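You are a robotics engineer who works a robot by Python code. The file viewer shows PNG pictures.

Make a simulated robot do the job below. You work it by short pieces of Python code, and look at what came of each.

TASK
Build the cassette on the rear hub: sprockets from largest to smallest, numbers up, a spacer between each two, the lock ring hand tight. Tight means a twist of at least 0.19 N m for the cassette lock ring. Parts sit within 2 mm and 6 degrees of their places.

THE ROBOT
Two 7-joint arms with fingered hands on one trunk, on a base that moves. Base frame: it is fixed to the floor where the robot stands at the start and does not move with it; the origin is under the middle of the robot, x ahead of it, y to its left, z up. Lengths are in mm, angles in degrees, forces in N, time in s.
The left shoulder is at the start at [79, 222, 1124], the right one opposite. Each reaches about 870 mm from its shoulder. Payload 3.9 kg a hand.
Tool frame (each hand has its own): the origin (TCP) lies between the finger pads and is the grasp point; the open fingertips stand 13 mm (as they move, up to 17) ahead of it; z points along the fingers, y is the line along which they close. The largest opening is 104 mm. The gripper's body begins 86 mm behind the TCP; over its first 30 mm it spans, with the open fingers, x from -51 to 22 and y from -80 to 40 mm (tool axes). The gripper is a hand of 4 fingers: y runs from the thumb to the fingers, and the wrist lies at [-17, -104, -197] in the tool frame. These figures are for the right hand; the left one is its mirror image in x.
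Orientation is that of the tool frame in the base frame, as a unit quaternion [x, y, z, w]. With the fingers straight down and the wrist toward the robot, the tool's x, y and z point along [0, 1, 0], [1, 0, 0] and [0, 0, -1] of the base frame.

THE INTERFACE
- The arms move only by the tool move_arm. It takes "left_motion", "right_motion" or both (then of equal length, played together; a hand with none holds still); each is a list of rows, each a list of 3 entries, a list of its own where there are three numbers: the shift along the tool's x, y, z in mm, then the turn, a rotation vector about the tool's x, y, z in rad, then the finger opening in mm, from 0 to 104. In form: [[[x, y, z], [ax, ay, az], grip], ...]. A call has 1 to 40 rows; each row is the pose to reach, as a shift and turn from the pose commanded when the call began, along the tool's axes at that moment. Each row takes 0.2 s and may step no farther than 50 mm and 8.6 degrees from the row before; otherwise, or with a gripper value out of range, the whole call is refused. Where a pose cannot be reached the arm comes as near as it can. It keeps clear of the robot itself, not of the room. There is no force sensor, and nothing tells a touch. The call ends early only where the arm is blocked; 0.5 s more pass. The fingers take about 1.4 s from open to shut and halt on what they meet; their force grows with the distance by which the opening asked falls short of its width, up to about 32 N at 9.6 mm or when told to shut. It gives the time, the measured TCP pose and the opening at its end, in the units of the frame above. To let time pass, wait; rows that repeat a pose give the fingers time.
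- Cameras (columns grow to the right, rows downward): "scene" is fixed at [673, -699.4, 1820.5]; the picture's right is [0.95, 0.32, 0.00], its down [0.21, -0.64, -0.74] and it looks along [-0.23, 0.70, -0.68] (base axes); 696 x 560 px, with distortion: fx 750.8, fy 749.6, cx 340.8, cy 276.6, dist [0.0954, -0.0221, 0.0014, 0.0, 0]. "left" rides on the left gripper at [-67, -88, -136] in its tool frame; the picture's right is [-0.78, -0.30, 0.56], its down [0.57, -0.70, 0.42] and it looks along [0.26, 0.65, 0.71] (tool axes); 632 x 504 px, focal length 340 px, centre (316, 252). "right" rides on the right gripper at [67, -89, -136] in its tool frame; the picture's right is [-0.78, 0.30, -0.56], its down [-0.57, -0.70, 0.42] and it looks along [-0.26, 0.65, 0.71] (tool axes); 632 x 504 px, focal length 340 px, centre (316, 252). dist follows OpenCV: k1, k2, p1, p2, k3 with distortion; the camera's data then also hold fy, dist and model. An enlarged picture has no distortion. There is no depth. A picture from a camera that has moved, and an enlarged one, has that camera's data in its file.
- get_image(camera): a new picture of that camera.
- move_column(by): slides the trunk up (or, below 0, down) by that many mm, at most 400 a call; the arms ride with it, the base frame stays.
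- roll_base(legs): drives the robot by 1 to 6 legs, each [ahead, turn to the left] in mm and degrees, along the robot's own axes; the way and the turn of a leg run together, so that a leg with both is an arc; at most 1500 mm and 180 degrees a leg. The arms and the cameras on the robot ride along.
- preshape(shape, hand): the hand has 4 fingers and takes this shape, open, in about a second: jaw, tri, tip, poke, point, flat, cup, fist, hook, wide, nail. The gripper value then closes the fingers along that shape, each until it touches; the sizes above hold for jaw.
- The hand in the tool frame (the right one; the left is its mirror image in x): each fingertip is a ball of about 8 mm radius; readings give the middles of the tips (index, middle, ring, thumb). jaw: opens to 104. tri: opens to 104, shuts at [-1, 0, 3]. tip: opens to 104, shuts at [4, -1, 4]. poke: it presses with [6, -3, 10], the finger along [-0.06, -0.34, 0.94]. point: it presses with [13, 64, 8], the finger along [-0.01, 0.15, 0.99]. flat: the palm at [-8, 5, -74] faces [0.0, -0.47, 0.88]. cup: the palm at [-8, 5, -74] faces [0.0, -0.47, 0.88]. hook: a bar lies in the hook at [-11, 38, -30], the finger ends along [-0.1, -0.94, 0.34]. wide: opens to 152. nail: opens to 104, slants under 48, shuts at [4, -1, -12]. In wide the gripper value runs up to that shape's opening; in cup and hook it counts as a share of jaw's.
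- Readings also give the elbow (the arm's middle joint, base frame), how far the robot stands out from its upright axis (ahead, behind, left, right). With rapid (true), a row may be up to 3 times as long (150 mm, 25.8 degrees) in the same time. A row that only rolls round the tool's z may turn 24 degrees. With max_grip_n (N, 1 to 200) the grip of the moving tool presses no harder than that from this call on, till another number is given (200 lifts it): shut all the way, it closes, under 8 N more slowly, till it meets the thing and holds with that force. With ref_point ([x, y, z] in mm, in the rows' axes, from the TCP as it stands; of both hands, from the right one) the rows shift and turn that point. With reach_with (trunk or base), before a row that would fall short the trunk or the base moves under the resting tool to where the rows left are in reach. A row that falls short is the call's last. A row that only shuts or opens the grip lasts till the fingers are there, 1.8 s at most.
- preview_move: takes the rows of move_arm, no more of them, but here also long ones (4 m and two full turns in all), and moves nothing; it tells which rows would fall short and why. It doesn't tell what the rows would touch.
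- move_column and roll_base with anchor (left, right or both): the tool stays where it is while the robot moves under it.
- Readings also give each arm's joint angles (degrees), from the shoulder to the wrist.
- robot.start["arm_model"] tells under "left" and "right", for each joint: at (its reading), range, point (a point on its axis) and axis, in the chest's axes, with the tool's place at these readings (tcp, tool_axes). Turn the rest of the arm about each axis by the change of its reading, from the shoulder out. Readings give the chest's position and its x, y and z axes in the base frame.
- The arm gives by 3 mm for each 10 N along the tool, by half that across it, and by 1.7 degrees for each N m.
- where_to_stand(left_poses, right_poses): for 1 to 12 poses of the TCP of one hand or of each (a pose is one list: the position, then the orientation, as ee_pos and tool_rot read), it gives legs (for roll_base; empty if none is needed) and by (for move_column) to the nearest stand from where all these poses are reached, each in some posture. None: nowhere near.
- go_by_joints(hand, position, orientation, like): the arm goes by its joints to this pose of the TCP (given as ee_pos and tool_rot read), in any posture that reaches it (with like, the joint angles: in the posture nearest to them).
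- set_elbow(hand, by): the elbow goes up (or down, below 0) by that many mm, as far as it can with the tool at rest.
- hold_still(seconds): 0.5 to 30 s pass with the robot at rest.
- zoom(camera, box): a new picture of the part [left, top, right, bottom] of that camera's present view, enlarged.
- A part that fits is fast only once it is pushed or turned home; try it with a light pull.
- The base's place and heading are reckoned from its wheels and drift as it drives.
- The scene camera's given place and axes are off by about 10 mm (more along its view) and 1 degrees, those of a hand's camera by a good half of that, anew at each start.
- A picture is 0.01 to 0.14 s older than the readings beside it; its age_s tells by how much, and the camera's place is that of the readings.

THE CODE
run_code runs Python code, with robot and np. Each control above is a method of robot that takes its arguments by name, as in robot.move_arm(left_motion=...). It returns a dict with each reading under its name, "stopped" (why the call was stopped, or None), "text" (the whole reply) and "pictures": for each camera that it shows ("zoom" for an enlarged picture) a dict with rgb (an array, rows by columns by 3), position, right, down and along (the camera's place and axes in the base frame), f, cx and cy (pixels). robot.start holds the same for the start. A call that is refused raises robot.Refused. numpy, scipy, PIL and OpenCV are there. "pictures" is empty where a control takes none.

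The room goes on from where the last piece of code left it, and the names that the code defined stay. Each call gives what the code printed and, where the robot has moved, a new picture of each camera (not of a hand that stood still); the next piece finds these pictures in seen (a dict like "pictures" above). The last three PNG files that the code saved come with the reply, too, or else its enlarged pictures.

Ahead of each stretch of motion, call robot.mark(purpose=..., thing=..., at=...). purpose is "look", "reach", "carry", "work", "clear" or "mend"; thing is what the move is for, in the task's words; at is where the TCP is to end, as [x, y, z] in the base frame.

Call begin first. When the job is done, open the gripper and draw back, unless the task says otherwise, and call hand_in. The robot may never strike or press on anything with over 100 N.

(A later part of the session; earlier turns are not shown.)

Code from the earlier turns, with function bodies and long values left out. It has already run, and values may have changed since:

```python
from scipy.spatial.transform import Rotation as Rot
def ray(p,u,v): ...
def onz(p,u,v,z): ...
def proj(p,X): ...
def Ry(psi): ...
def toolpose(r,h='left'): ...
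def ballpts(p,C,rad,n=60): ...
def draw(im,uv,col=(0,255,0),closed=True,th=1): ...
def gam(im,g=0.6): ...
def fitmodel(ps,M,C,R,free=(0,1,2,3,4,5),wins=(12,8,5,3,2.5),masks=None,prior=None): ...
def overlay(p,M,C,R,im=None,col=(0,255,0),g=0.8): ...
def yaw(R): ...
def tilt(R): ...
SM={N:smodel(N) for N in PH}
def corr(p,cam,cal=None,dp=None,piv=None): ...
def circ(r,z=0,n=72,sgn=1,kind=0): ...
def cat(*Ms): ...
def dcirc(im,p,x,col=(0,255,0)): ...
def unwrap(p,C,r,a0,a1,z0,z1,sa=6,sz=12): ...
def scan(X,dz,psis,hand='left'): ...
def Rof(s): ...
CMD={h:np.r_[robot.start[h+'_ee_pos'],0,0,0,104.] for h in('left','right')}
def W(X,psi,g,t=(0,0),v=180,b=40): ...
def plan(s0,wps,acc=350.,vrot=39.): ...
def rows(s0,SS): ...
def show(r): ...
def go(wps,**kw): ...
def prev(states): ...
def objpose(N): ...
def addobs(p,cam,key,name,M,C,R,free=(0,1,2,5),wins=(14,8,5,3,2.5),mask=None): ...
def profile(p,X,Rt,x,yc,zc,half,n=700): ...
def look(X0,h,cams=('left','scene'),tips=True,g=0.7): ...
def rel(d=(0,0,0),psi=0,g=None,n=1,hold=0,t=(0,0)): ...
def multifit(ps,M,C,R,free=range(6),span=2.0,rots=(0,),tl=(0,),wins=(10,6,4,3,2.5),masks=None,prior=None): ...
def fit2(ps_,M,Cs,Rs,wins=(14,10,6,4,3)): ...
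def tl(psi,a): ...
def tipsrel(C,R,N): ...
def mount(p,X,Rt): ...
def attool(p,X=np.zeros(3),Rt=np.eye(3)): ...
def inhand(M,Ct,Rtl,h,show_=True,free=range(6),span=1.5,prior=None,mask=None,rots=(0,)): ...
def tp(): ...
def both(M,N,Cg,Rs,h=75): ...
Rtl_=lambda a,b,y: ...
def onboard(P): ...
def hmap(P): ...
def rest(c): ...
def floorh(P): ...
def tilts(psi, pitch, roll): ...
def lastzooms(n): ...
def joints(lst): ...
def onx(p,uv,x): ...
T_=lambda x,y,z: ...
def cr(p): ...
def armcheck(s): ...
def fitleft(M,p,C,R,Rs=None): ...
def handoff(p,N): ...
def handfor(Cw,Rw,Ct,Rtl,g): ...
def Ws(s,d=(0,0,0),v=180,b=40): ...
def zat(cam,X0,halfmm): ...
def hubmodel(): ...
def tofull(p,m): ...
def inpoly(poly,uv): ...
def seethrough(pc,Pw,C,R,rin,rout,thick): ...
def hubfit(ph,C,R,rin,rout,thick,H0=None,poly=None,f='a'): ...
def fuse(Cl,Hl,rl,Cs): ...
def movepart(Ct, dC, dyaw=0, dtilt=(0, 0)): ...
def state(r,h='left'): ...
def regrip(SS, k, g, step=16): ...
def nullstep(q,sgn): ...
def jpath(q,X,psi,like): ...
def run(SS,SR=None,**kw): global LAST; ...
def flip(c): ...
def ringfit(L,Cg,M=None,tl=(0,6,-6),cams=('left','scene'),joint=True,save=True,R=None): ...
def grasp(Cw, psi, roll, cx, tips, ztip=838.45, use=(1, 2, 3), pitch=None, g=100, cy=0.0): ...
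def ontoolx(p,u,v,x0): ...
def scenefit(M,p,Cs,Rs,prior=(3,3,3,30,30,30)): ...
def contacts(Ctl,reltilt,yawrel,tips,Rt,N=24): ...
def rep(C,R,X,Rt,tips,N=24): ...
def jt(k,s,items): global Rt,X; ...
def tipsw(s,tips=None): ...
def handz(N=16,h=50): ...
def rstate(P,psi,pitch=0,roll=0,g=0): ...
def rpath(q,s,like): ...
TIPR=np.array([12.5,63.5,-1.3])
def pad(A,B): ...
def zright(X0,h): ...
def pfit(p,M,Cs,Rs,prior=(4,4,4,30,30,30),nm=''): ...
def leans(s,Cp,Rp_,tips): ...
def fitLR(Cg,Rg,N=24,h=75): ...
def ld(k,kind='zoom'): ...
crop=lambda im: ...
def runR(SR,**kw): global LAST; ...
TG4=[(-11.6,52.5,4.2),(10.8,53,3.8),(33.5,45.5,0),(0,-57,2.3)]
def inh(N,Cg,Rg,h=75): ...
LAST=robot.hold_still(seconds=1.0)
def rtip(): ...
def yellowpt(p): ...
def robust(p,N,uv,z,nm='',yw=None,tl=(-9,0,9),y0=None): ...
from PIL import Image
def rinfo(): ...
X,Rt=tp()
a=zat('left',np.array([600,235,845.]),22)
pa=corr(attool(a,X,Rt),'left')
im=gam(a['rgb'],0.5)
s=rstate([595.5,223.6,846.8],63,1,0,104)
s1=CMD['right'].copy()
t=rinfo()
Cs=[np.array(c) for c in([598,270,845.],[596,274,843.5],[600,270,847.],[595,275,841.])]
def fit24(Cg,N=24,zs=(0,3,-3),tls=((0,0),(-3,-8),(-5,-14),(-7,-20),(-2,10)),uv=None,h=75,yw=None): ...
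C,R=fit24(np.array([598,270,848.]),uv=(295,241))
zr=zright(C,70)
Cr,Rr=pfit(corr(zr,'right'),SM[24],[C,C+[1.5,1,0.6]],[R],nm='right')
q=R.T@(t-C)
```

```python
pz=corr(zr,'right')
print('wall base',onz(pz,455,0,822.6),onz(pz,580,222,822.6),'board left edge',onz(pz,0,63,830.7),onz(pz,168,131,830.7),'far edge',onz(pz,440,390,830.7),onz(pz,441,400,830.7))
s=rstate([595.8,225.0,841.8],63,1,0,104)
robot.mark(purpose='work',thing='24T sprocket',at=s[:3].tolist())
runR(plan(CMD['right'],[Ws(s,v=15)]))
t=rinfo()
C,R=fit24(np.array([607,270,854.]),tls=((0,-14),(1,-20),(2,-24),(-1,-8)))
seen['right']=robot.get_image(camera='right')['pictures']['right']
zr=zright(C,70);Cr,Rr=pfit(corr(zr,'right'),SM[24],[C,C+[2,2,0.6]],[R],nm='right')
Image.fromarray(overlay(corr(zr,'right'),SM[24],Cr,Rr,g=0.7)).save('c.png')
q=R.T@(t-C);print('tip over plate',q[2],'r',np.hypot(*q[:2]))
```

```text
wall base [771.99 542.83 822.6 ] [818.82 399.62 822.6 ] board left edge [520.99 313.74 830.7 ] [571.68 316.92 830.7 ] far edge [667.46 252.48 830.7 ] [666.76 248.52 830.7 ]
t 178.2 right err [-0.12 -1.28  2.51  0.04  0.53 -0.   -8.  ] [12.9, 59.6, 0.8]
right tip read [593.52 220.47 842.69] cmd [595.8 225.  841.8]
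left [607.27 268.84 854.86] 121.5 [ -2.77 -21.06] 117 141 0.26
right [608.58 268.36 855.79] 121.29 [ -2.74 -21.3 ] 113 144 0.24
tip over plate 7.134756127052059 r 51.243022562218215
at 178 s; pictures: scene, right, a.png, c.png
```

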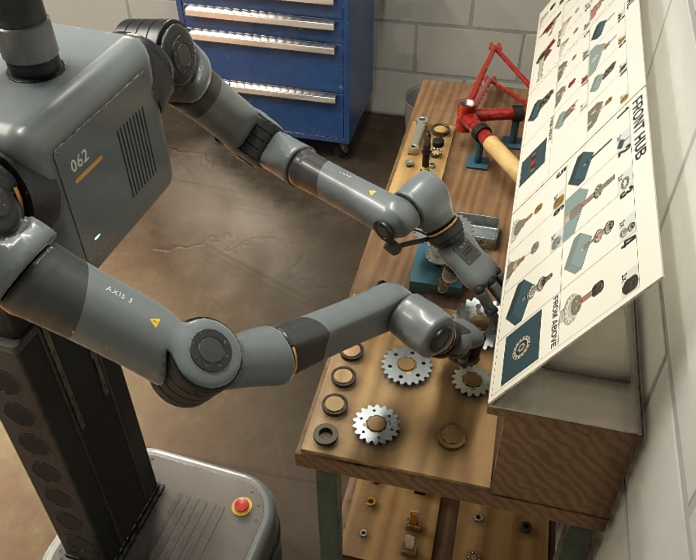

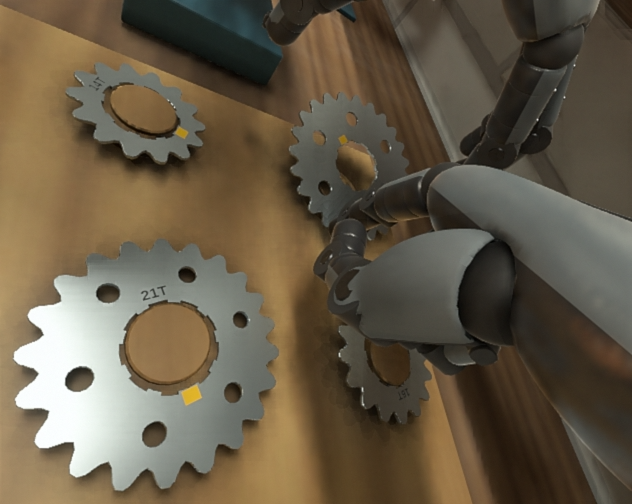

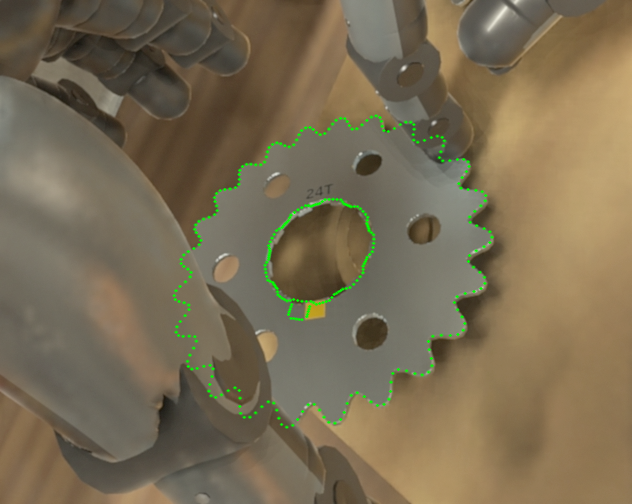

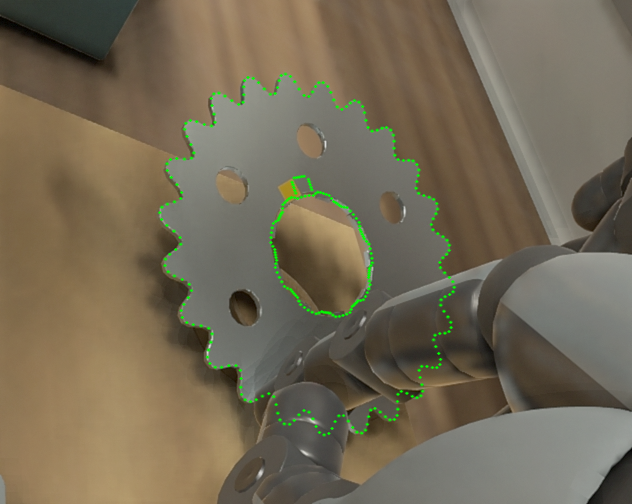

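```python
Rp=Rtl_(-2.77,-21.06,136.5);Cp=np.array([607.3,268.8,854.9])
def depths(s,Cp,Rp,Rrim=48.5):
    # where each finger's axis crosses the plate: depth of the tip under the crossing, along tool z
    Rh=Rof(s);out=[]
    for k,t in enumerate(TG4):
        t=np.array(t,float);sg=-1 if k==3 else 1
        ys=np.linspace(20,70,201)*sg;best=None
        for y in ys[::-1]:
            p0=s[:3]+Rh@np.array([t[0],y,t[2]]);d=-((p0-Cp)@Rp[:,2])/(Rh[:,2]@Rp[:,2]);p=p0+d*Rh[:,2]
            if np.linalg.norm(p-Cp)<Rrim+7.2: best=(round(-d,1),round(y,1));break
        out.append(best)
    return out
import io,contextlib
for psi in(-15,-22,-30,-36):
  for roll in(0,-5,-10):
    for cx in(0,5):
        with contextlib.redirect_stdout(io.StringIO()): s=grasp(Cp,psi,roll,cx,TG4,ztip=838.3,use=(0,1,2,3),g=114)
        print(psi,roll,cx,s.round(1),[tuple(map(float,d)) if d else None for d in depths(s,Cp,Rp)])
```

```text
-15 0 0 [607.3 268.8 841.6 -15.   -0.3  -1.  114. ] [(9.4, 54.0), (17.5, 54.8), (23.3, 43.5), (19.4, -55.2)]
-15 0 5 [606.  264.  841.6 -15.   -0.3  -1.  114. ] [(7.5, 52.2), (15.6, 55.5), (21.1, 47.2), (17.4, -55.0)]
-15 -5 0 [607.2 268.5 842.1 -15.    4.4  -2.7 114. ] [(9.1, 53.8), (15.1, 55.0), (18.6, 45.2), (18.8, -55.0)]
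-15 -5 5 [605.9 263.7 842.1 -15.    4.4  -2.7 114. ] [(7.4, 52.2), (13.2, 55.8), (16.5, 48.8), (16.9, -54.8)]
-15 -10 0 [607.2 268.2 842.6 -15.    9.1  -4.6 114. ] [(9.0, 53.8), (12.8, 55.2), (14.2, 46.8), (18.4, -55.0)]
-15 -10 5 [605.9 263.4 842.6 -15.    9.1  -4.6 114. ] [(7.3, 52.0), (11.0, 55.8), (12.1, 49.5), (16.5, -54.5)]
-22 0 0 [607.3 268.8 841.6 -22.   -0.4  -0.9 114. ] [(7.0, 53.5), (14.9, 54.8), (20.9, 44.0), (22.0, -55.0)]
-22 0 5 [605.4 264.2 841.6 -22.   -0.4  -0.9 114. ] [(5.3, 51.8), (13.0, 55.2), (18.6, 47.8), (20.1, -55.0)]
-22 -5 0 [607.2 268.6 842.1 -22.    4.1  -3.3 114. ] [(6.8, 53.5), (12.5, 55.0), (16.3, 45.5), (21.3, -54.8)]
-22 -5 5 [605.3 263.9 842.1 -22.    4.1  -3.3 114. ] [(5.2, 51.8), (10.7, 55.5), (14.0, 48.8), (19.4, -54.8)]
-22 -10 0 [607.1 268.3 842.6 -22.    8.5  -5.6 114. ] [(6.7, 53.2), (10.3, 55.2), (11.9, 46.8), (20.9, -54.8)]
-22 -10 5 [605.2 263.6 842.6 -22.    8.5  -5.6 114. ] [(5.2, 51.5), (8.5, 55.5), (9.7, 49.5), (19.0, -54.2)]
-30 0 0 [607.3 268.8 841.6 -30.   -0.5  -0.9 114. ] [(4.5, 53.0), (11.9, 54.5), (18.0, 44.2), (24.7, -54.5)]
-30 0 5 [604.8 264.5 841.6 -30.   -0.5  -0.9 114. ] [(3.0, 51.2), (10.1, 55.0), (15.6, 48.0), (23.0, -54.8)]
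-30 -5 0 [607.2 268.6 842.1 -30.    3.6  -3.8 114. ] [(4.4, 53.0), (9.7, 54.8), (13.4, 45.8), (24.0, -54.5)]
-30 -5 5 [604.7 264.2 842.1 -30.    3.6  -3.8 114. ] [(3.0, 51.2), (7.9, 55.0), (11.2, 48.8), (22.2, -54.2)]
-30 -10 0 [607.  268.3 842.6 -30.    7.6  -6.8 114. ] [(4.4, 52.8), (7.5, 54.8), (9.1, 46.8), (23.6, -54.2)]
-30 -10 5 [604.5 264.  842.6 -30.    7.6  -6.8 114. ] [(3.0, 51.0), (5.7, 55.2), (6.9, 49.5), (21.8, -54.0)]
-36 0 0 [607.3 268.8 841.6 -36.   -0.6  -0.8 114. ] [(2.9, 52.5), (9.8, 54.2), (15.8, 44.5), (26.7, -54.2)]
-36 0 5 [604.4 264.8 841.6 -36.   -0.6  -0.8 114. ] [(1.5, 50.8), (8.0, 54.8), (13.3, 48.0), (25.0, -54.2)]
-36 -5 0 [607.1 268.6 842.1 -36.    3.2  -4.2 114. ] [(2.8, 52.5), (7.6, 54.5), (11.2, 45.8), (26.0, -54.2)]
-36 -5 5 [604.2 264.5 842.1 -36.    3.2  -4.2 114. ] [(1.5, 50.8), (5.9, 54.8), (8.9, 48.8), (24.3, -54.0)]
-36 -10 0 [607.  268.3 842.6 -36.    6.9  -7.5 114. ] [(2.8, 52.5), (5.5, 54.5), (7.0, 46.5), (25.5, -54.0)]
-36 -10 5 [604.  264.3 842.6 -36.    6.9  -7.5 114. ] [(1.5, 50.8), (3.8, 54.8), (4.8, 49.2), (23.8, -53.8)]
at 178 s; pictures: none, as the robot has not moved
```

```python
sg=grasp(Cp,-24,-3,3,TG4,ztip=838.2,use=(0,1,2,3),g=122,cy=3)
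print(sg,depths(sg,Cp,Rp))
robot.mark(purpose='reach',thing='24T sprocket',at=sg[:3].tolist())
go([Ws(sg,(0,0,36),v=120,b=12),Ws(sg,v=70)])
t=rinfo()
C,R=fit24(Cp,tls=((-2.8,-21),(0,-14),(-2,10)),yw=136.5,zs=(0,))
print(leans(CMD['left'],C,R,None))
seen['right']=robot.get_image(camera='right')['pictures']['right']
zr=zright(C,80);Image.fromarray(gam(zr['rgb'],0.7)).save('c.png')
```

```text
pitch 1.3 tips z [838.2  839.78 844.59 838.22] r [51.7 50.7 52.2 60. ]
[603.28 267.14 841.81 -24.     2.21  -2.41 122.  ] [(np.float64(5.3), np.float64(55.5)), (np.float64(11.6), np.float64(58.2)), (np.float64(16.0), np.float64(50.2)), (np.float64(21.2), np.float64(-51.8))]
t 180.0 stopped None | state [602.4  268.1  840.6  -23.92   2.45  -2.51 120.9 ] err [-0.88  0.96 -1.21  0.08  0.24 -0.1  -1.1 ] chest 1312.6
  tips [[-13.4, 68.3, -2.0], [10.9, 68.2, -0.9], [36.0, 68.6, -3.9], [-1.6, -69.0, -2.3]] q [12.6, 34.2, -23.8, 88.2, 34.4, -48.1, -2.2] elbow [163.1, 373.4, 1081.1]
right tip read [595.83 224.87 843.85] cmd [595.8 225.  841.8]
left [607.21 268.09 854.82] 136.3 [ -2.4  -21.01] 96 106 0.24
[(-3.4, 67.7, 12.4), (5.0, 66.0, 6.5), (9.7, 72.8, -0.3), (18.0, 71.2, -5.6)]
at 180 s; pictures: scene, right, left, a.png, c.png
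```

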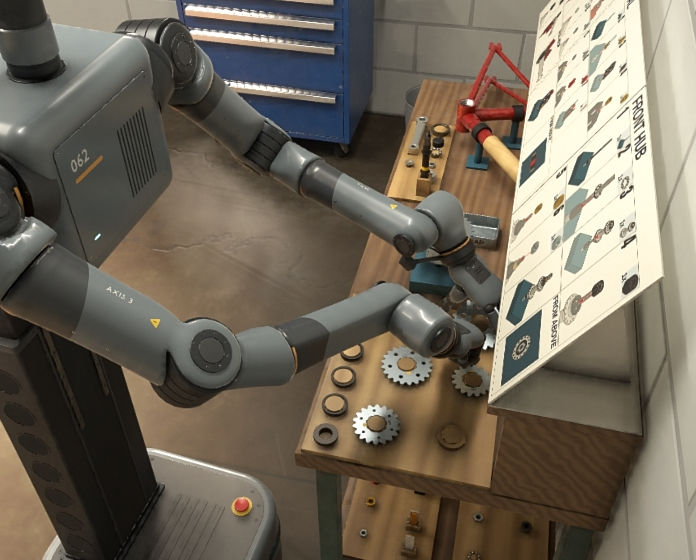

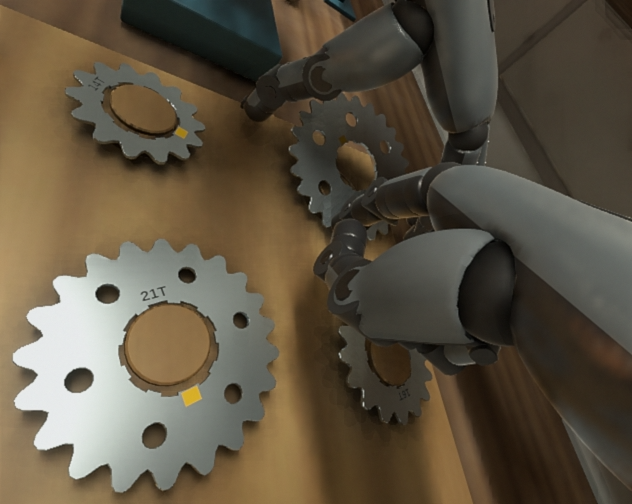

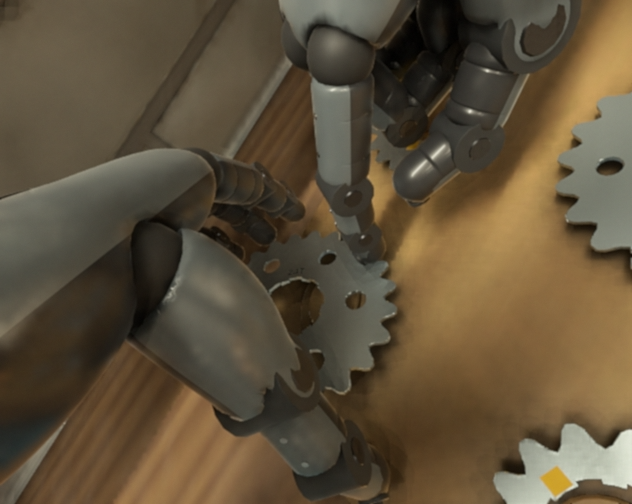

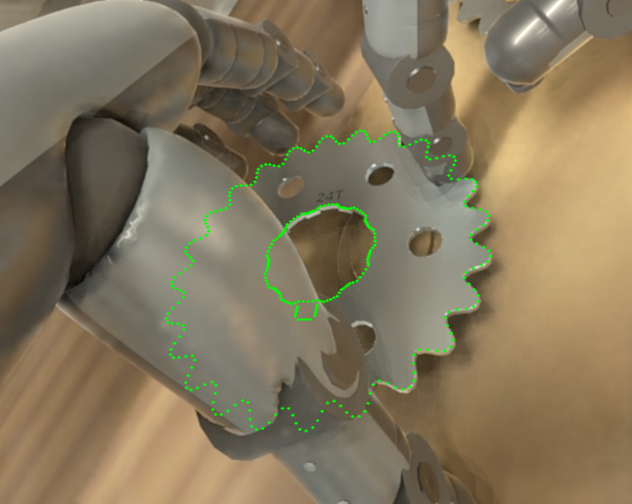

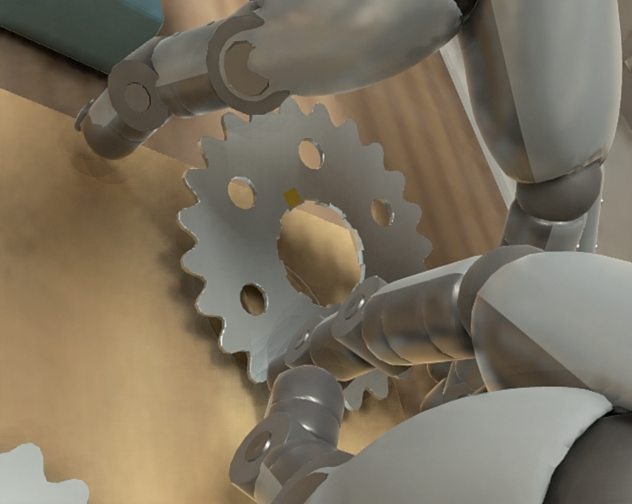

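```python
X,Rt=tp();pz=corr(zr,'right')
def ontool(p,u,v,x0):
    d=ray(p,u,v);o=p['position'];
    if isinstance(d,tuple): o,d=d
    o2=Rt.T@(o-X);d2=Rt.T@d;k=(x0-o2[0])/d2[0];return o2+k*d2
print('tip',ontool(pz,107,133,-1.5),'IP',ontool(pz,137,97,-12),'MCP',ontool(pz,245,65,-15))
# rim point in the thumb's plane
a=np.radians(np.arange(0,360,0.5));P=C+np.c_[48.5*np.cos(a),48.5*np.sin(a),0*a-1]@R.T;Pt=(P-X)@Rt
for nm,x0,sg_ in(('thumb',0,-1),('index',-12,1),('middle',11,1),('ring',34,1)):
    m=Pt[:,1]*sg_>0;i=np.argmin(np.abs(Pt[m,0]-x0));print(nm,Pt[m][i])
```

```text
tip [ -1.5  -68.57  -4.47] IP [-12.   -65.33 -27.5 ] MCP [-15.   -47.36 -54.92]
thumb [ -0.11 -44.67 -17.38]
index [-11.98  47.98  -0.73]
middle [11.11 51.08 -7.6 ]
ring [ 34.14  40.69 -16.33]
at 180 s; pictures: none, as the robot has not moved
```

```python
robot.mark(purpose='reach',thing='24T sprocket',at=CMD['left'][:3].tolist())
run(rel(g=64,n=1,hold=1),max_grip_n=15)
t=rinfo()
C,R=fit24(Cp,tls=((-2.8,-21),(0,-14),(0,-7),(-4,-10),(0,0),(-8,-12)),yw=136.5,zs=(0,3,-3))
X,Rt=tp();print('in tool',Rt.T@(C-X),'rel tilt',np.degrees((Rt.T@R[:,2])[:2]),leans(CMD['left'],C,R,None))
seen['right']=robot.get_image(camera='right')['pictures']['right']
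zr=zright(C,80);Image.fromarray(gam(zr['rgb'],0.7)).save('c.png')
```

```text
t 181.5 stopped None | state [602.6  266.5  843.7  -23.92   2.39  -2.41  92.3 ] err [-0.68 -0.64  1.89  0.08  0.18 -0.   28.3 ] chest 1312.6
  tips [[-11.7, 55.2, 4.3], [11.5, 54.8, 4.3], [34.4, 48.0, -0.1], [-0.3, -53.7, 3.0]] q [12.6, 34.2, -23.8, 88.4, 34.6, -48.4, -2.1] elbow [163.1, 373.4, 1081.1]
right tip read [595.29 223.8  844.16] cmd [595.8 225.  841.8]
left [607.99 270.67 849.48] 135.2 [ -6.1  -13.73] 88 99 0.28
in tool [ 5.56  3.04 -7.31] rel tilt [-11.95   1.19] [(6.6, 55.8, 5.5), (11.5, 52.1, 0.5), (12.2, 52.5, -5.2), (10.1, 57.1, 0.5)]
at 181 s; pictures: scene, left, a.png, c.png
```

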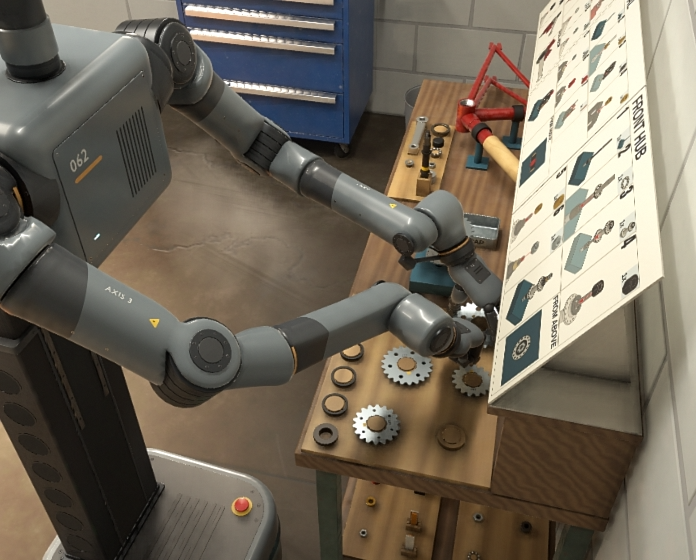

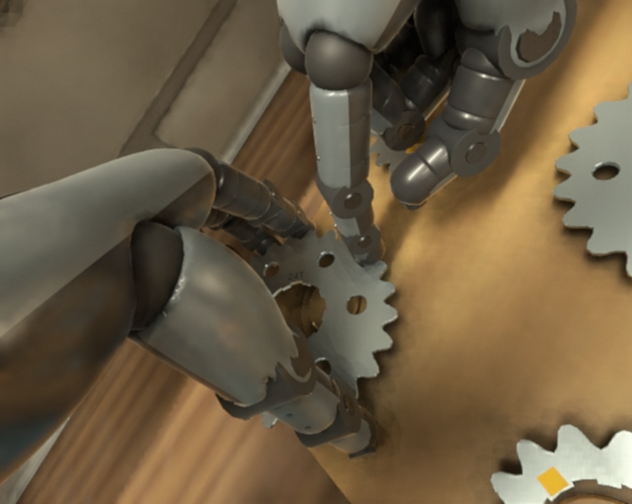

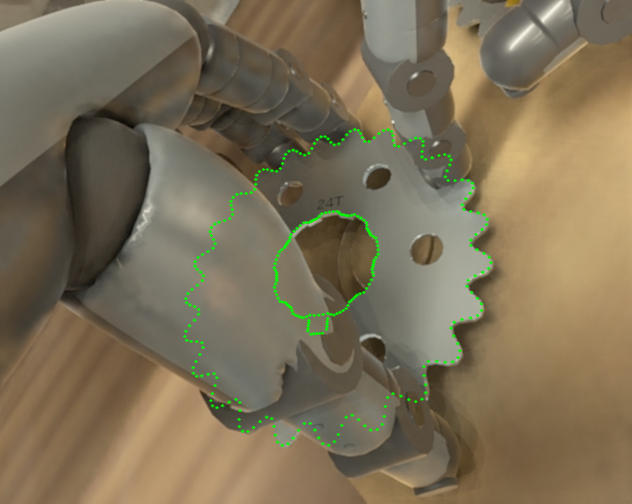

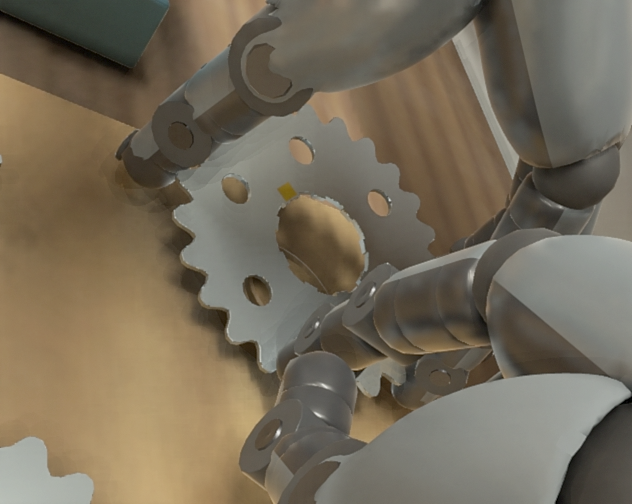

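```python
X,Rt=toolpose(LAST);pz=corr(zr,'right')
print('tip',ontool(pz,146,162,-0.3),'IP',ontool(pz,180,135,-11),'MCP',ontool(pz,270,70,-14))
Cr,Rr=pfit(pz,SM[24],[C+[2,1,2],C+[2,2,0.6]],[R],nm='right')
z2=zright(X+Rt@np.array([0,-52,-10.]),28);Image.fromarray(gam(z2['rgb'],0.6)).save('a.png')
z3=zat('left',X+Rt@np.array([0,-52,-10.]),28);Image.fromarray(gam(z3['rgb'],0.5)).save('b.png')
z4=zat('left',X+Rt@np.array([5,52,-10.]),32);Image.fromarray(gam(z4['rgb'],0.5)).save('c.png')
```

```text
tip [ -0.3  -55.22   0.55] IP [-11.   -51.36 -21.78] MCP [-14.   -42.38 -53.61]
right [607.6  271.56 853.68] 134.94 [ -6.04 -13.57] 146 157 0.23
at 181 s; pictures: a.png, b.png, c.png
```

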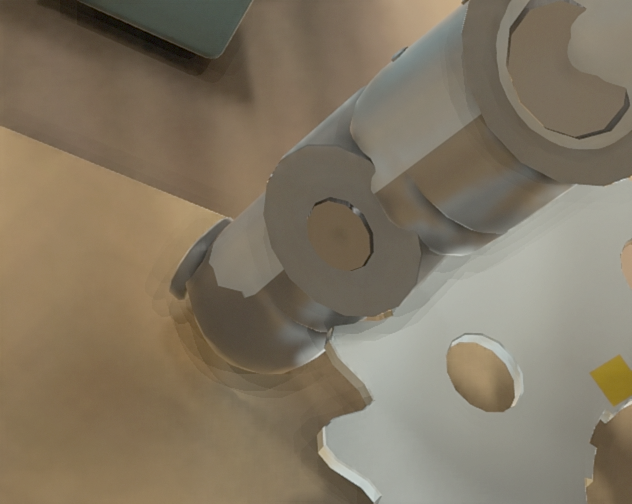

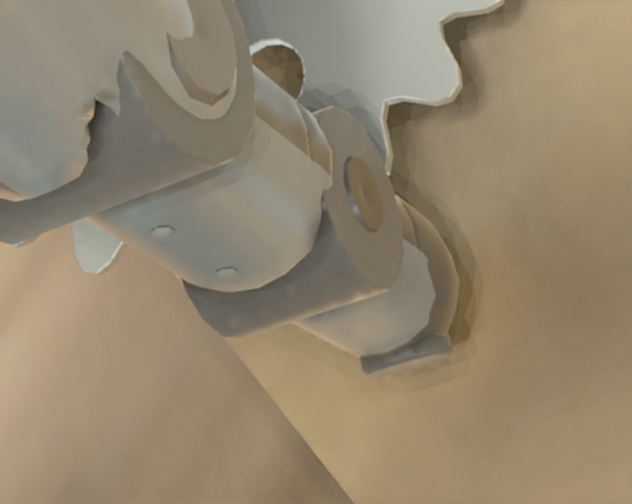

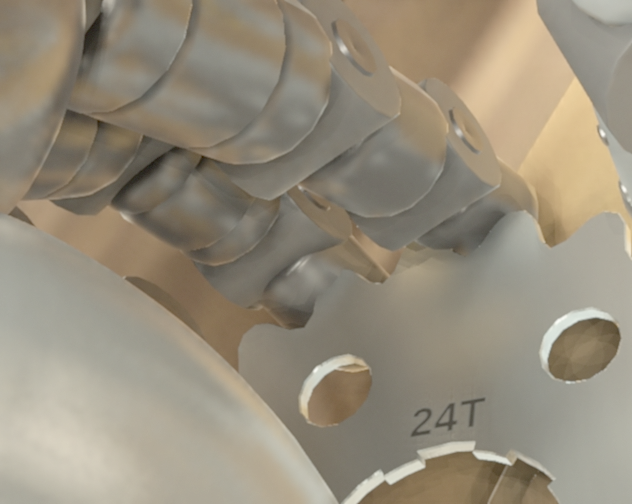

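```python
def both_fit(Cg,Rg,N=24,extra=()):
    X,Rt=tp();L=look(Cg,75,('left',));p=corr(attool(L['left'],X,Rt),'left')
    Rs=[Rot.from_rotvec(np.radians([a,b,0])).as_matrix()@Rg for a,b in((0,0),(-7,0),(0,-7),(0,7),(-14,0))+tuple(extra)]
    C,R=pfit(p,SM[N],[Cg,np.array(Cg)-[0,0,3],np.array(Cg)+[0,0,3]],Rs,nm='left')
    Image.fromarray(overlay(p,SM[N],C,R,g=0.7)).save('a.png')
    print('  in tool',Rt.T@(C-X),'rel tilt',np.degrees((Rt.T@R[:,2])[:2]),'depth/r',[(round(float(-q[2]),1),round(float(np.hypot(*q[:2])),1)) for q in [R.T@(X+Rt@t-C) for t in LAST['left_fingertips']]])
    seen['right']=robot.get_image(camera='right')['pictures']['right']
    zr=zright(C,80);Cr,Rr=pfit(corr(zr,'right'),SM[N],[C+[1.5,1,0.6],C+[1,1,3]],[R],nm='right')
    Image.fromarray(gam(zr['rgb'],0.7)).save('c.png');return C,R,Cr,Rr,zr
SL=rel(d=(0,0,3),n=2,hold=1)
sr=CMD['right'].copy();sr[:3]+=[-5,-14,14]
SR=plan(CMD['right'],[Ws(CMD['right'],(0,-2,5),v=50,b=3),Ws(sr,v=70)])
SR=np.r_[np.repeat(CMD['right'][None],2,0),SR]
SL,SR=pad(SL,SR)
robot.mark(purpose='carry',thing='24T sprocket',at=SL[-1][:3].tolist())
run(SL,SR,max_grip_n=6)
C,R,Cr,Rr,zr=both_fit(np.array([608,270.7,852.]),R)
```

```text
t 182.9 stopped None | state [602.   268.3  844.8  -23.83   2.39  -2.41  93.6 ] err [-1.28  1.16 -0.01  0.17  0.18 -0.   29.6 ] chest 1313.0
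  tips [[-11.9, 53.4, 5.1], [11.5, 54.8, 4.3], [34.3, 48.5, 1.0], [0.2, -56.6, 2.3]] q [12.6, 34.3, -23.6, 88.7, 34.6, -48.6, -2.0] elbow [163.1, 373.4, 1081.1]
left [605.88 271.99 850.64] 136.34 [ -2.33 -13.04] 100 114 0.26
  in tool [ 5.81  0.54 -5.51] rel tilt [-9.78  4.35] depth/r [(3.4, 56.6), (6.5, 55.0), (7.6, 55.6), (11.1, 56.9)]
right [605.86 273.47 851.21] 136.03 [ -2.39 -12.6 ] 148 163 0.25
at 183 s; pictures: scene, right, a.png, c.png
```

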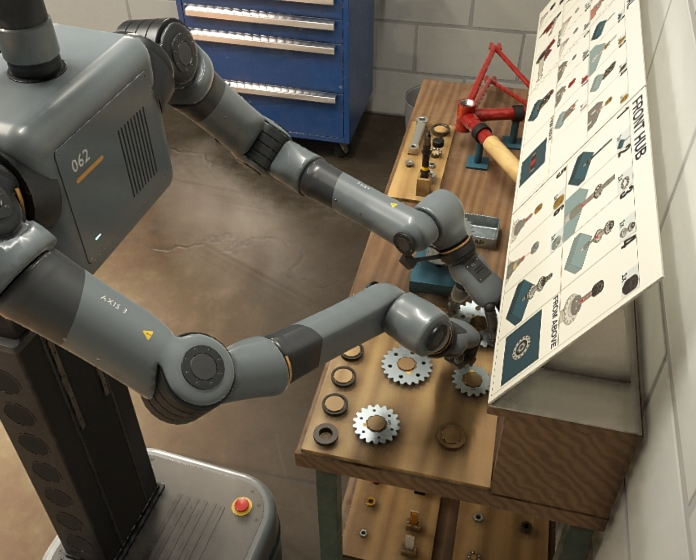

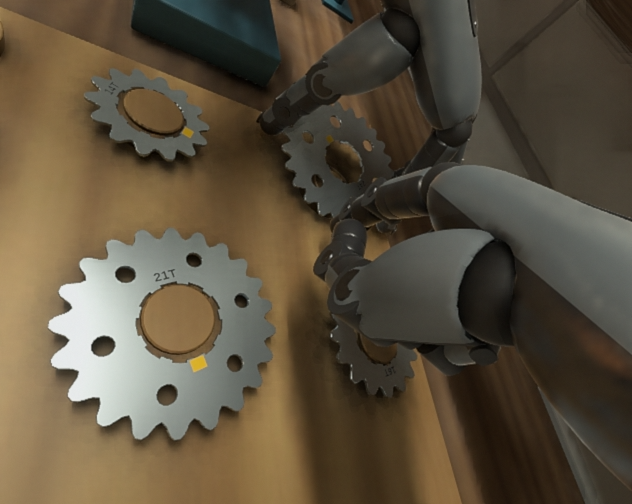

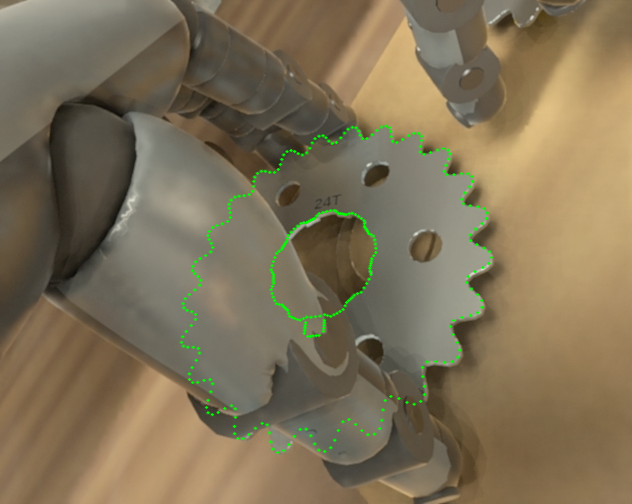

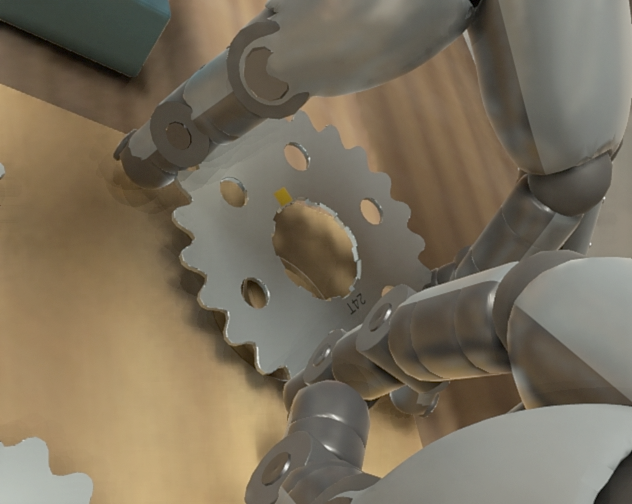

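```python
LAST=robot.hold_still(seconds=2);show(LAST)
C,R,Cr,Rr,zr=both_fit(C,R)
X,Rt=tp();pz=corr(zr,'right')
```

```text
t 184.9 stopped None | state [602.1  267.8  844.9  -24.02   2.35  -2.57  94.  ] err [-1.18  0.66  0.09 -0.02  0.14 -0.17 30.  ] chest 1313.0
  tips [[-11.9, 53.4, 5.1], [11.5, 54.8, 4.3], [34.3, 48.5, 1.0], [0.7, -57.5, 2.1]] q [12.6, 34.3, -23.6, 88.7, 34.5, -48.6, -2.0] elbow [163.1, 373.4, 1081.1]
left [606.01 272.41 850.43] 135.5 [ -2.81 -12.54] 98 115 0.24
  in tool [ 6.23  0.48 -5.28] rel tilt [-9.47  3.9 ] depth/r [(3.6, 56.8), (6.6, 55.0), (7.5, 55.5), (10.3, 57.8)]
right [606.1  273.42 851.14] 135.44 [ -2.71 -12.24] 147 161 0.24
at 185 s; pictures: scene, a.png, c.png
```

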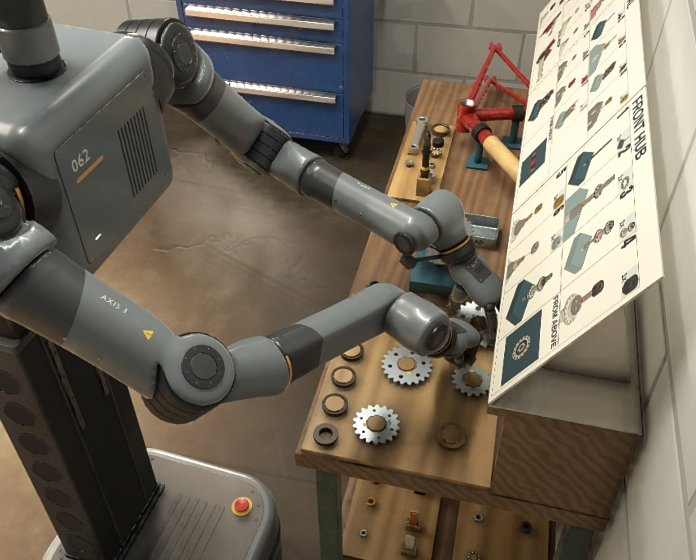

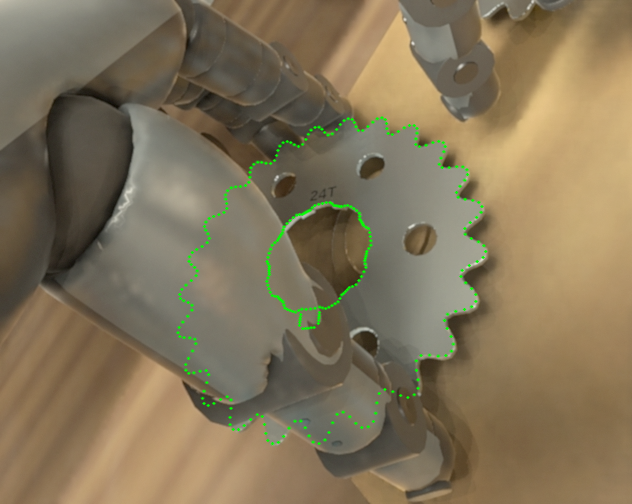

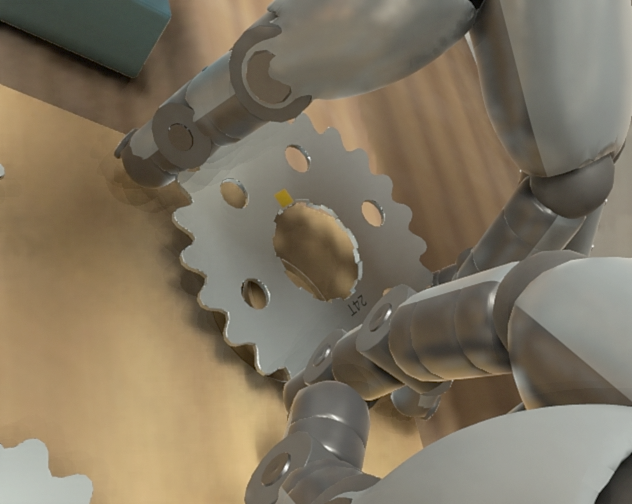

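```python
SL=plan(CMD['left'],[Ws(CMD['left'],(0,0,6),v=20)])
robot.mark(purpose='carry',thing='24T sprocket',at=SL[-1][:3].tolist())
run(SL)
C,R,Cr,Rr,zr=both_fit(C+[0,0,5],R,extra=((-23,0),))
```

```text
t 185.7 stopped None | state [604.   267.   851.9  -24.02   2.35  -2.57  93.3 ] err [ 0.72 -0.14  1.09 -0.02  0.14 -0.17 29.3 ] chest 1313.0
  tips [[-11.6, 52.1, 5.3], [10.8, 56.3, 3.6], [34.2, 49.7, 0.8], [0.1, -56.3, 2.0]] q [12.5, 34.6, -23.4, 89.6, 34.5, -49.4, -1.7] elbow [163.5, 373.4, 1078.0]
left [605.6  271.99 858.28] 136.99 [ -4.45 -20.64] 105 114 0.38
  in tool [ 5.79  0.32 -7.16] rel tilt [-17.67   5.64] depth/r [(1.3, 56.0), (6.2, 56.9), (11.4, 56.4), (12.5, 56.3)]
right [607.3  273.67 856.26] 136.79 [ -4.9  -20.15] 154 164 0.23
at 186 s; pictures: scene, left, a.png, c.png
```

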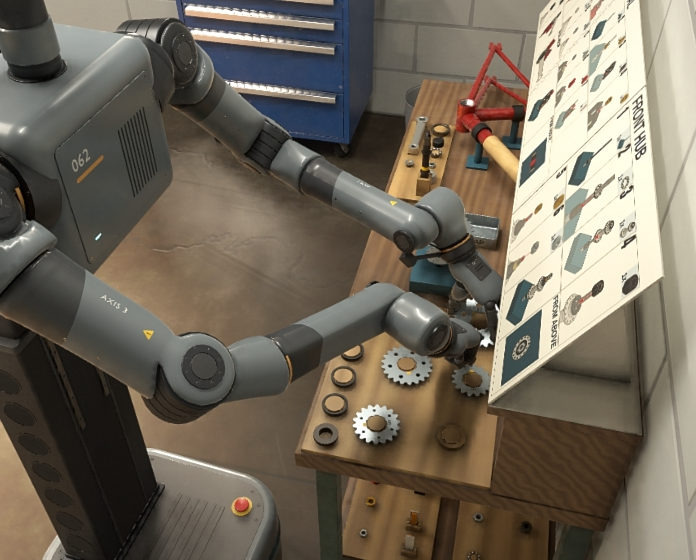

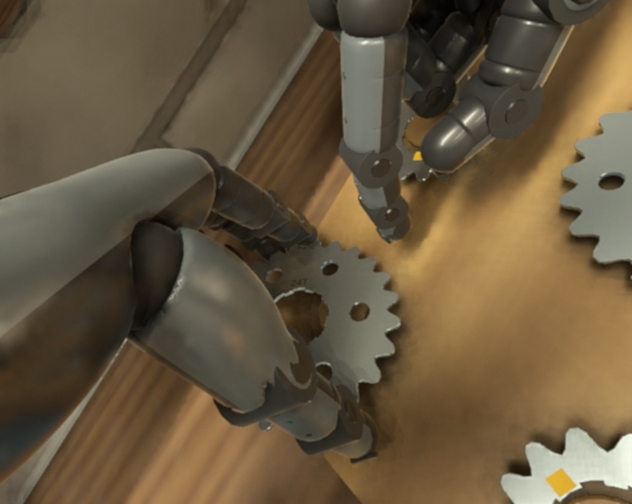

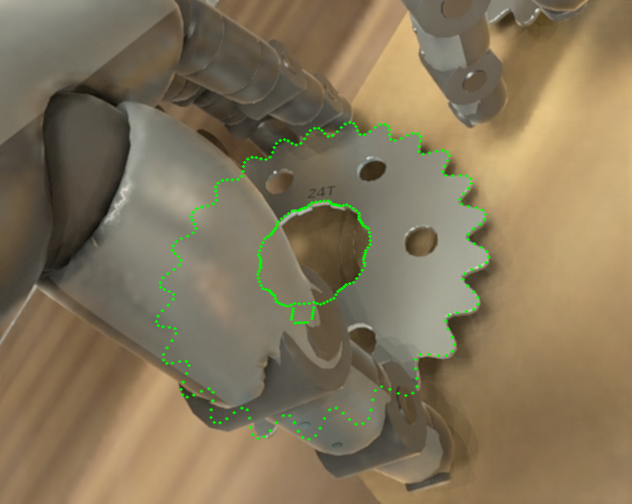

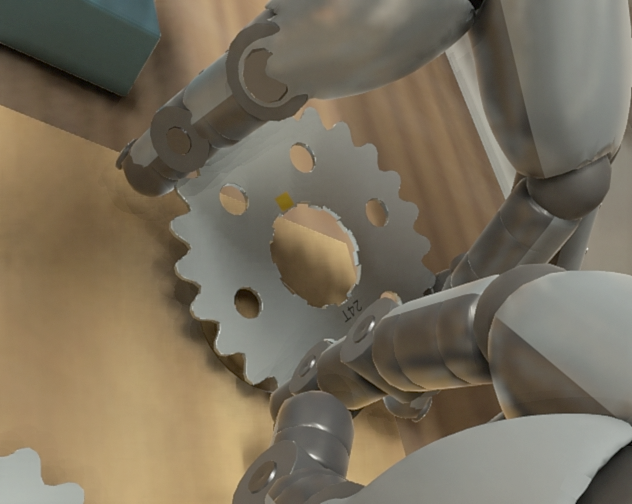

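```python
def sfrom(Xh,Rh,g):
    psi=np.degrees(np.arctan2(Rh[1,1],Rh[0,1]))
    for _ in range(8):
        v=np.degrees(Rot.from_matrix(Rh@Ry(psi).T).as_rotvec());psi+=v[2]
    return np.r_[Xh,psi,v[:2],g]
def turn_about(s,pt,ax,deg,d=(0,0,0)):
    Rh=Rof(s);ax=np.array(ax,float)/np.linalg.norm(ax);Rn=Rh@Rot.from_rotvec(np.radians(deg)*ax).as_matrix()
    return sfrom(s[:3]+Rh@np.array(pt)-Rn@np.array(pt)+np.array(d),Rn,s[6])
s0=CMD['left'].copy()
SL=np.array([turn_about(s0,[5.8,0.3,-6],[0.114,0.99,0.067],a) for a in(0,0,2,6.5,12,17.5,21.5,23)])
print(SL[-1],tipsw(SL[-1])[:,2])
sr=CMD['right'].copy();sr[:3]+=[-22,-50,30]
SR=plan(CMD['right'],[Ws(sr,v=100)]);print(len(SR))
SL,SR=pad(SL,SR)
pv=robot.preview_move(left_motion=rows(CMD['left'],SL),right_motion=rows(CMD['right'],SR));print(pv['text'][:400])
```

```text
[604.08 269.93 849.2  -25.24  24.04  -9.49  64.  ] [837.92 849.07 861.96 849.02]
5
every row is in reach
left fingertips at the last pose, as now bent (base frame): [[647.0, 241.0, 838.0], [660.0, 257.0, 849.0], [663.0, 277.0, 862.0], [554.0, 294.0, 849.0]]
right fingertips at the last pose, as now bent (base frame): [[568.0, 160.0, 885.0], [557.0, 87.0, 939.0], [573.0, 75.0, 944.0], [548.0, 133.0, 910.0]]
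at 186 s; pictures: scene
```

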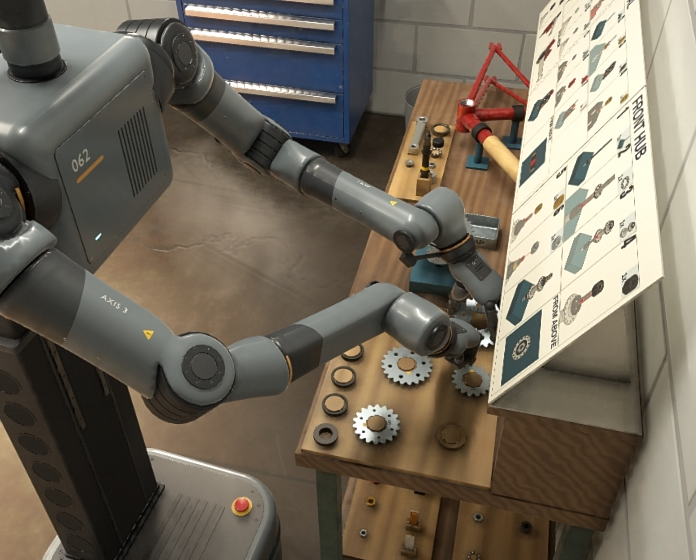

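```python
SL=np.array([turn_about(s0,[5.8,0.3,-6],[0.114,0.99,0.067],a) for a in(0,2,6.5,12,17.5,21,22)])
SL,SR=pad(SL,plan(CMD['right'],[Ws(sr,v=100)]))
robot.mark(purpose='mend',thing='24T sprocket',at=SL[-1][:3].tolist())
run(SL,SR)
C,R,Cr,Rr,zr=both_fit(C-[0,0,2],R,extra=((-32,0),(7,0)))
```

```text
t 187.6 stopped None | state [605.1  268.4  850.5  -25.09  23.05  -9.56  93.2 ] err [ 1.06 -1.4   1.26  0.09 -0.04 -0.39 29.2 ] chest 1312.8
  tips [[-11.2, 44.4, 6.2], [10.6, 53.1, 3.8], [33.6, 48.6, 0.8], [0.1, -49.3, 3.6]] q [11.1, 30.3, -30.0, 89.9, 2.8, -51.1, 7.0] elbow [153.3, 351.9, 1063.0]
left [610.53 274.31 851.32] 136.85 [ -0.99 -21.18] 57 80 0.73
  in tool [7.09 3.95 0.92] rel tilt [4.7 7. ] depth/r [(1.8, 44.7), (-3.4, 49.2), (-7.7, 51.3), (9.7, 52.9)]
right [615.11 275.37 851.28] 138.63 [ -0.08 -25.28] 53 76 0.77
at 188 s; pictures: scene, right, left, a.png, c.png
```

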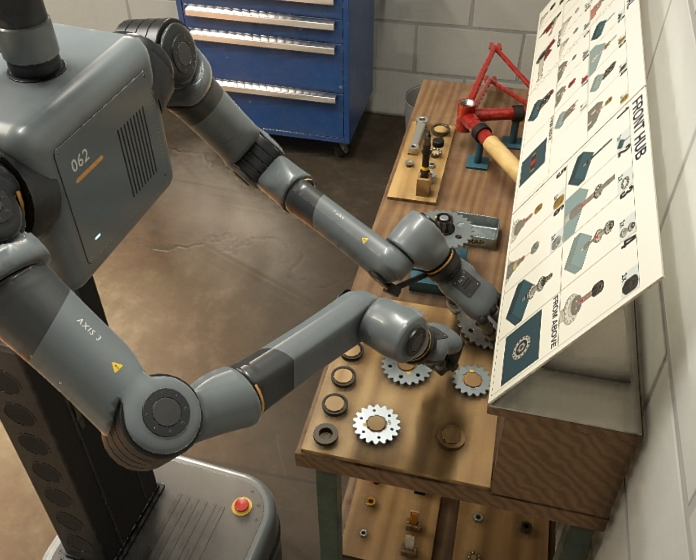

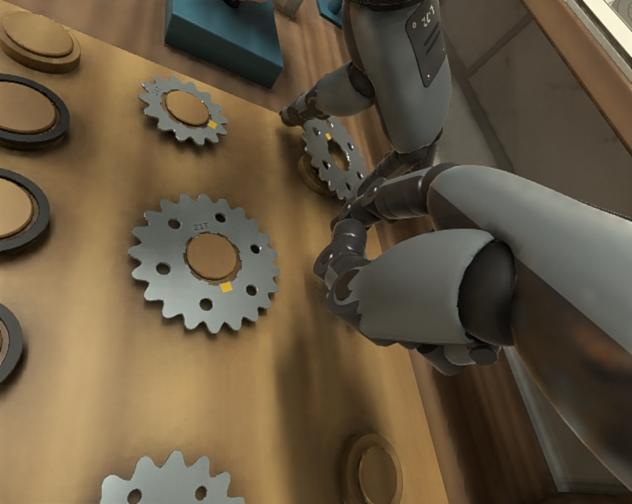

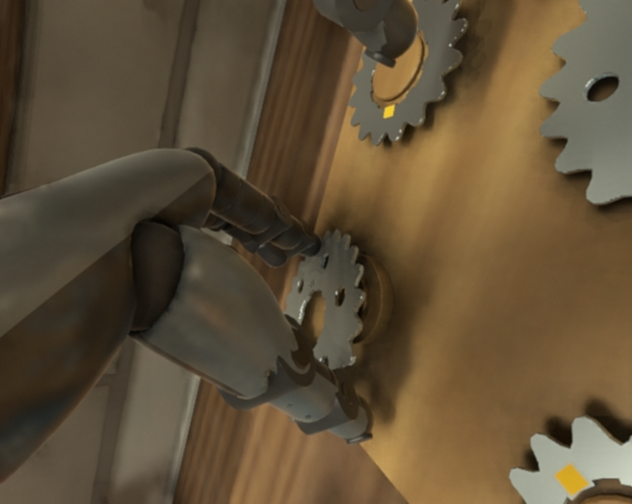

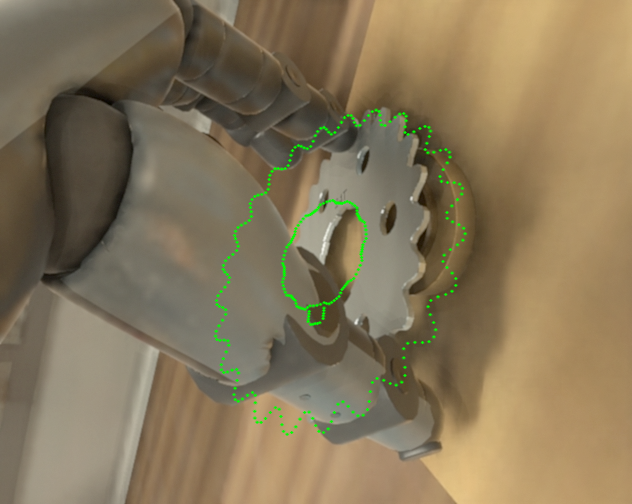

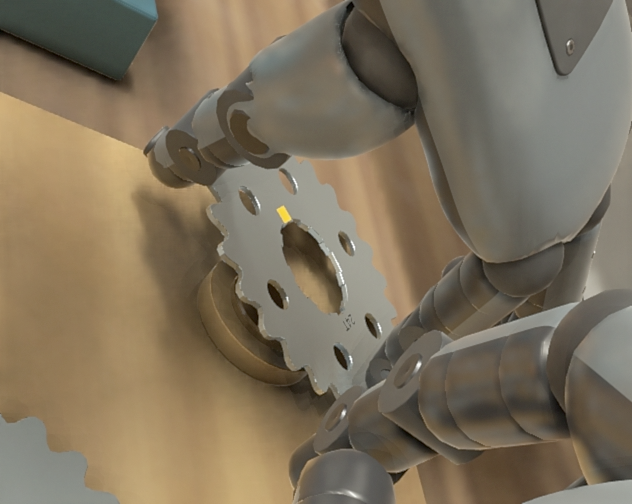

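```python
X,Rt=tp();L=look(np.array([612,272,848.]),75,('left',));pl=corr(attool(L['left'],X,Rt),'left');pz=corr(zr,'right')
best=None
for z in(843,847,851):
    c0=onz(pz,314,266,z)
    ys=[(onz(pz,*u,z+5)-c0)[:2] for u,a in yellowpt(pz)];y0=np.degrees(np.arctan2(ys[0][1],ys[0][0]))
    for a in(8,15,22):
        for b in(-8,0,8):
          for dy in(-6,0,6):
            c,r_,i=fitmodel([pz],SM[24],c0,Rtl_(a,b,y0+dy),wins=(16,12,8,5,3),prior=(4,4,4,30,30,30))
            if best is None or i['inl']>best[2]['inl']: best=(c,r_,i)
Cr,Rr,i=best;print(Cr,yaw(Rr),tilt(Rr),i['inl'],i['n'])
C,R=pfit(pl,SM[24],[Cr-[1,1,0.6]],[Rr],nm='left')
Image.fromarray(overlay(pl,SM[24],C,R,g=0.7)).save('a.png');Image.fromarray(overlay(pz,SM[24],Cr,Rr,g=0.7)).save('c.png')
print('  in tool',Rt.T@(C-X),'rel tilt',np.degrees((Rt.T@R[:,2])[:2]),'depth/r',[(round(float(-q[2]),1),round(float(np.hypot(*q[:2])),1)) for q in [R.T@(X+Rt@t-C) for t in LAST['left_fingertips']]])
a=np.radians(np.arange(0,360,30));print((C+np.c_[50*np.cos(a),50*np.sin(a),0*a]@Rtl_(*tilt(R),0).T).round(1))
```

```text
[616.73 279.05 842.48] 137.71228031948888 [13.85 -3.27] 141 154
left [616.96 278.84 839.47] 137.73 [13.26 -2.85] 105 126 0.31
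  in tool [ 8.31  8.11 14.47] rel tilt [26.28 12.17] depth/r [(-5.9, 41.6), (-19.8, 41.8), (-32.0, 38.0), (6.6, 58.6)]
[[665.6 279.1 828. ]
 [659.3 304.1 830.8]
 [641.5 322.2 835.9]
 [617.2 328.8 841.9]
 [592.9 321.9 847.3]
 [575.  303.6 850.6]
 [568.3 278.6 850.9]
 [574.7 253.6 848.2]
 [592.4 235.4 843.1]
 [616.7 228.9 837. ]
 [641.  235.7 831.6]
 [659.  254.1 828.3]]
at 188 s; pictures: a.png, c.png
```

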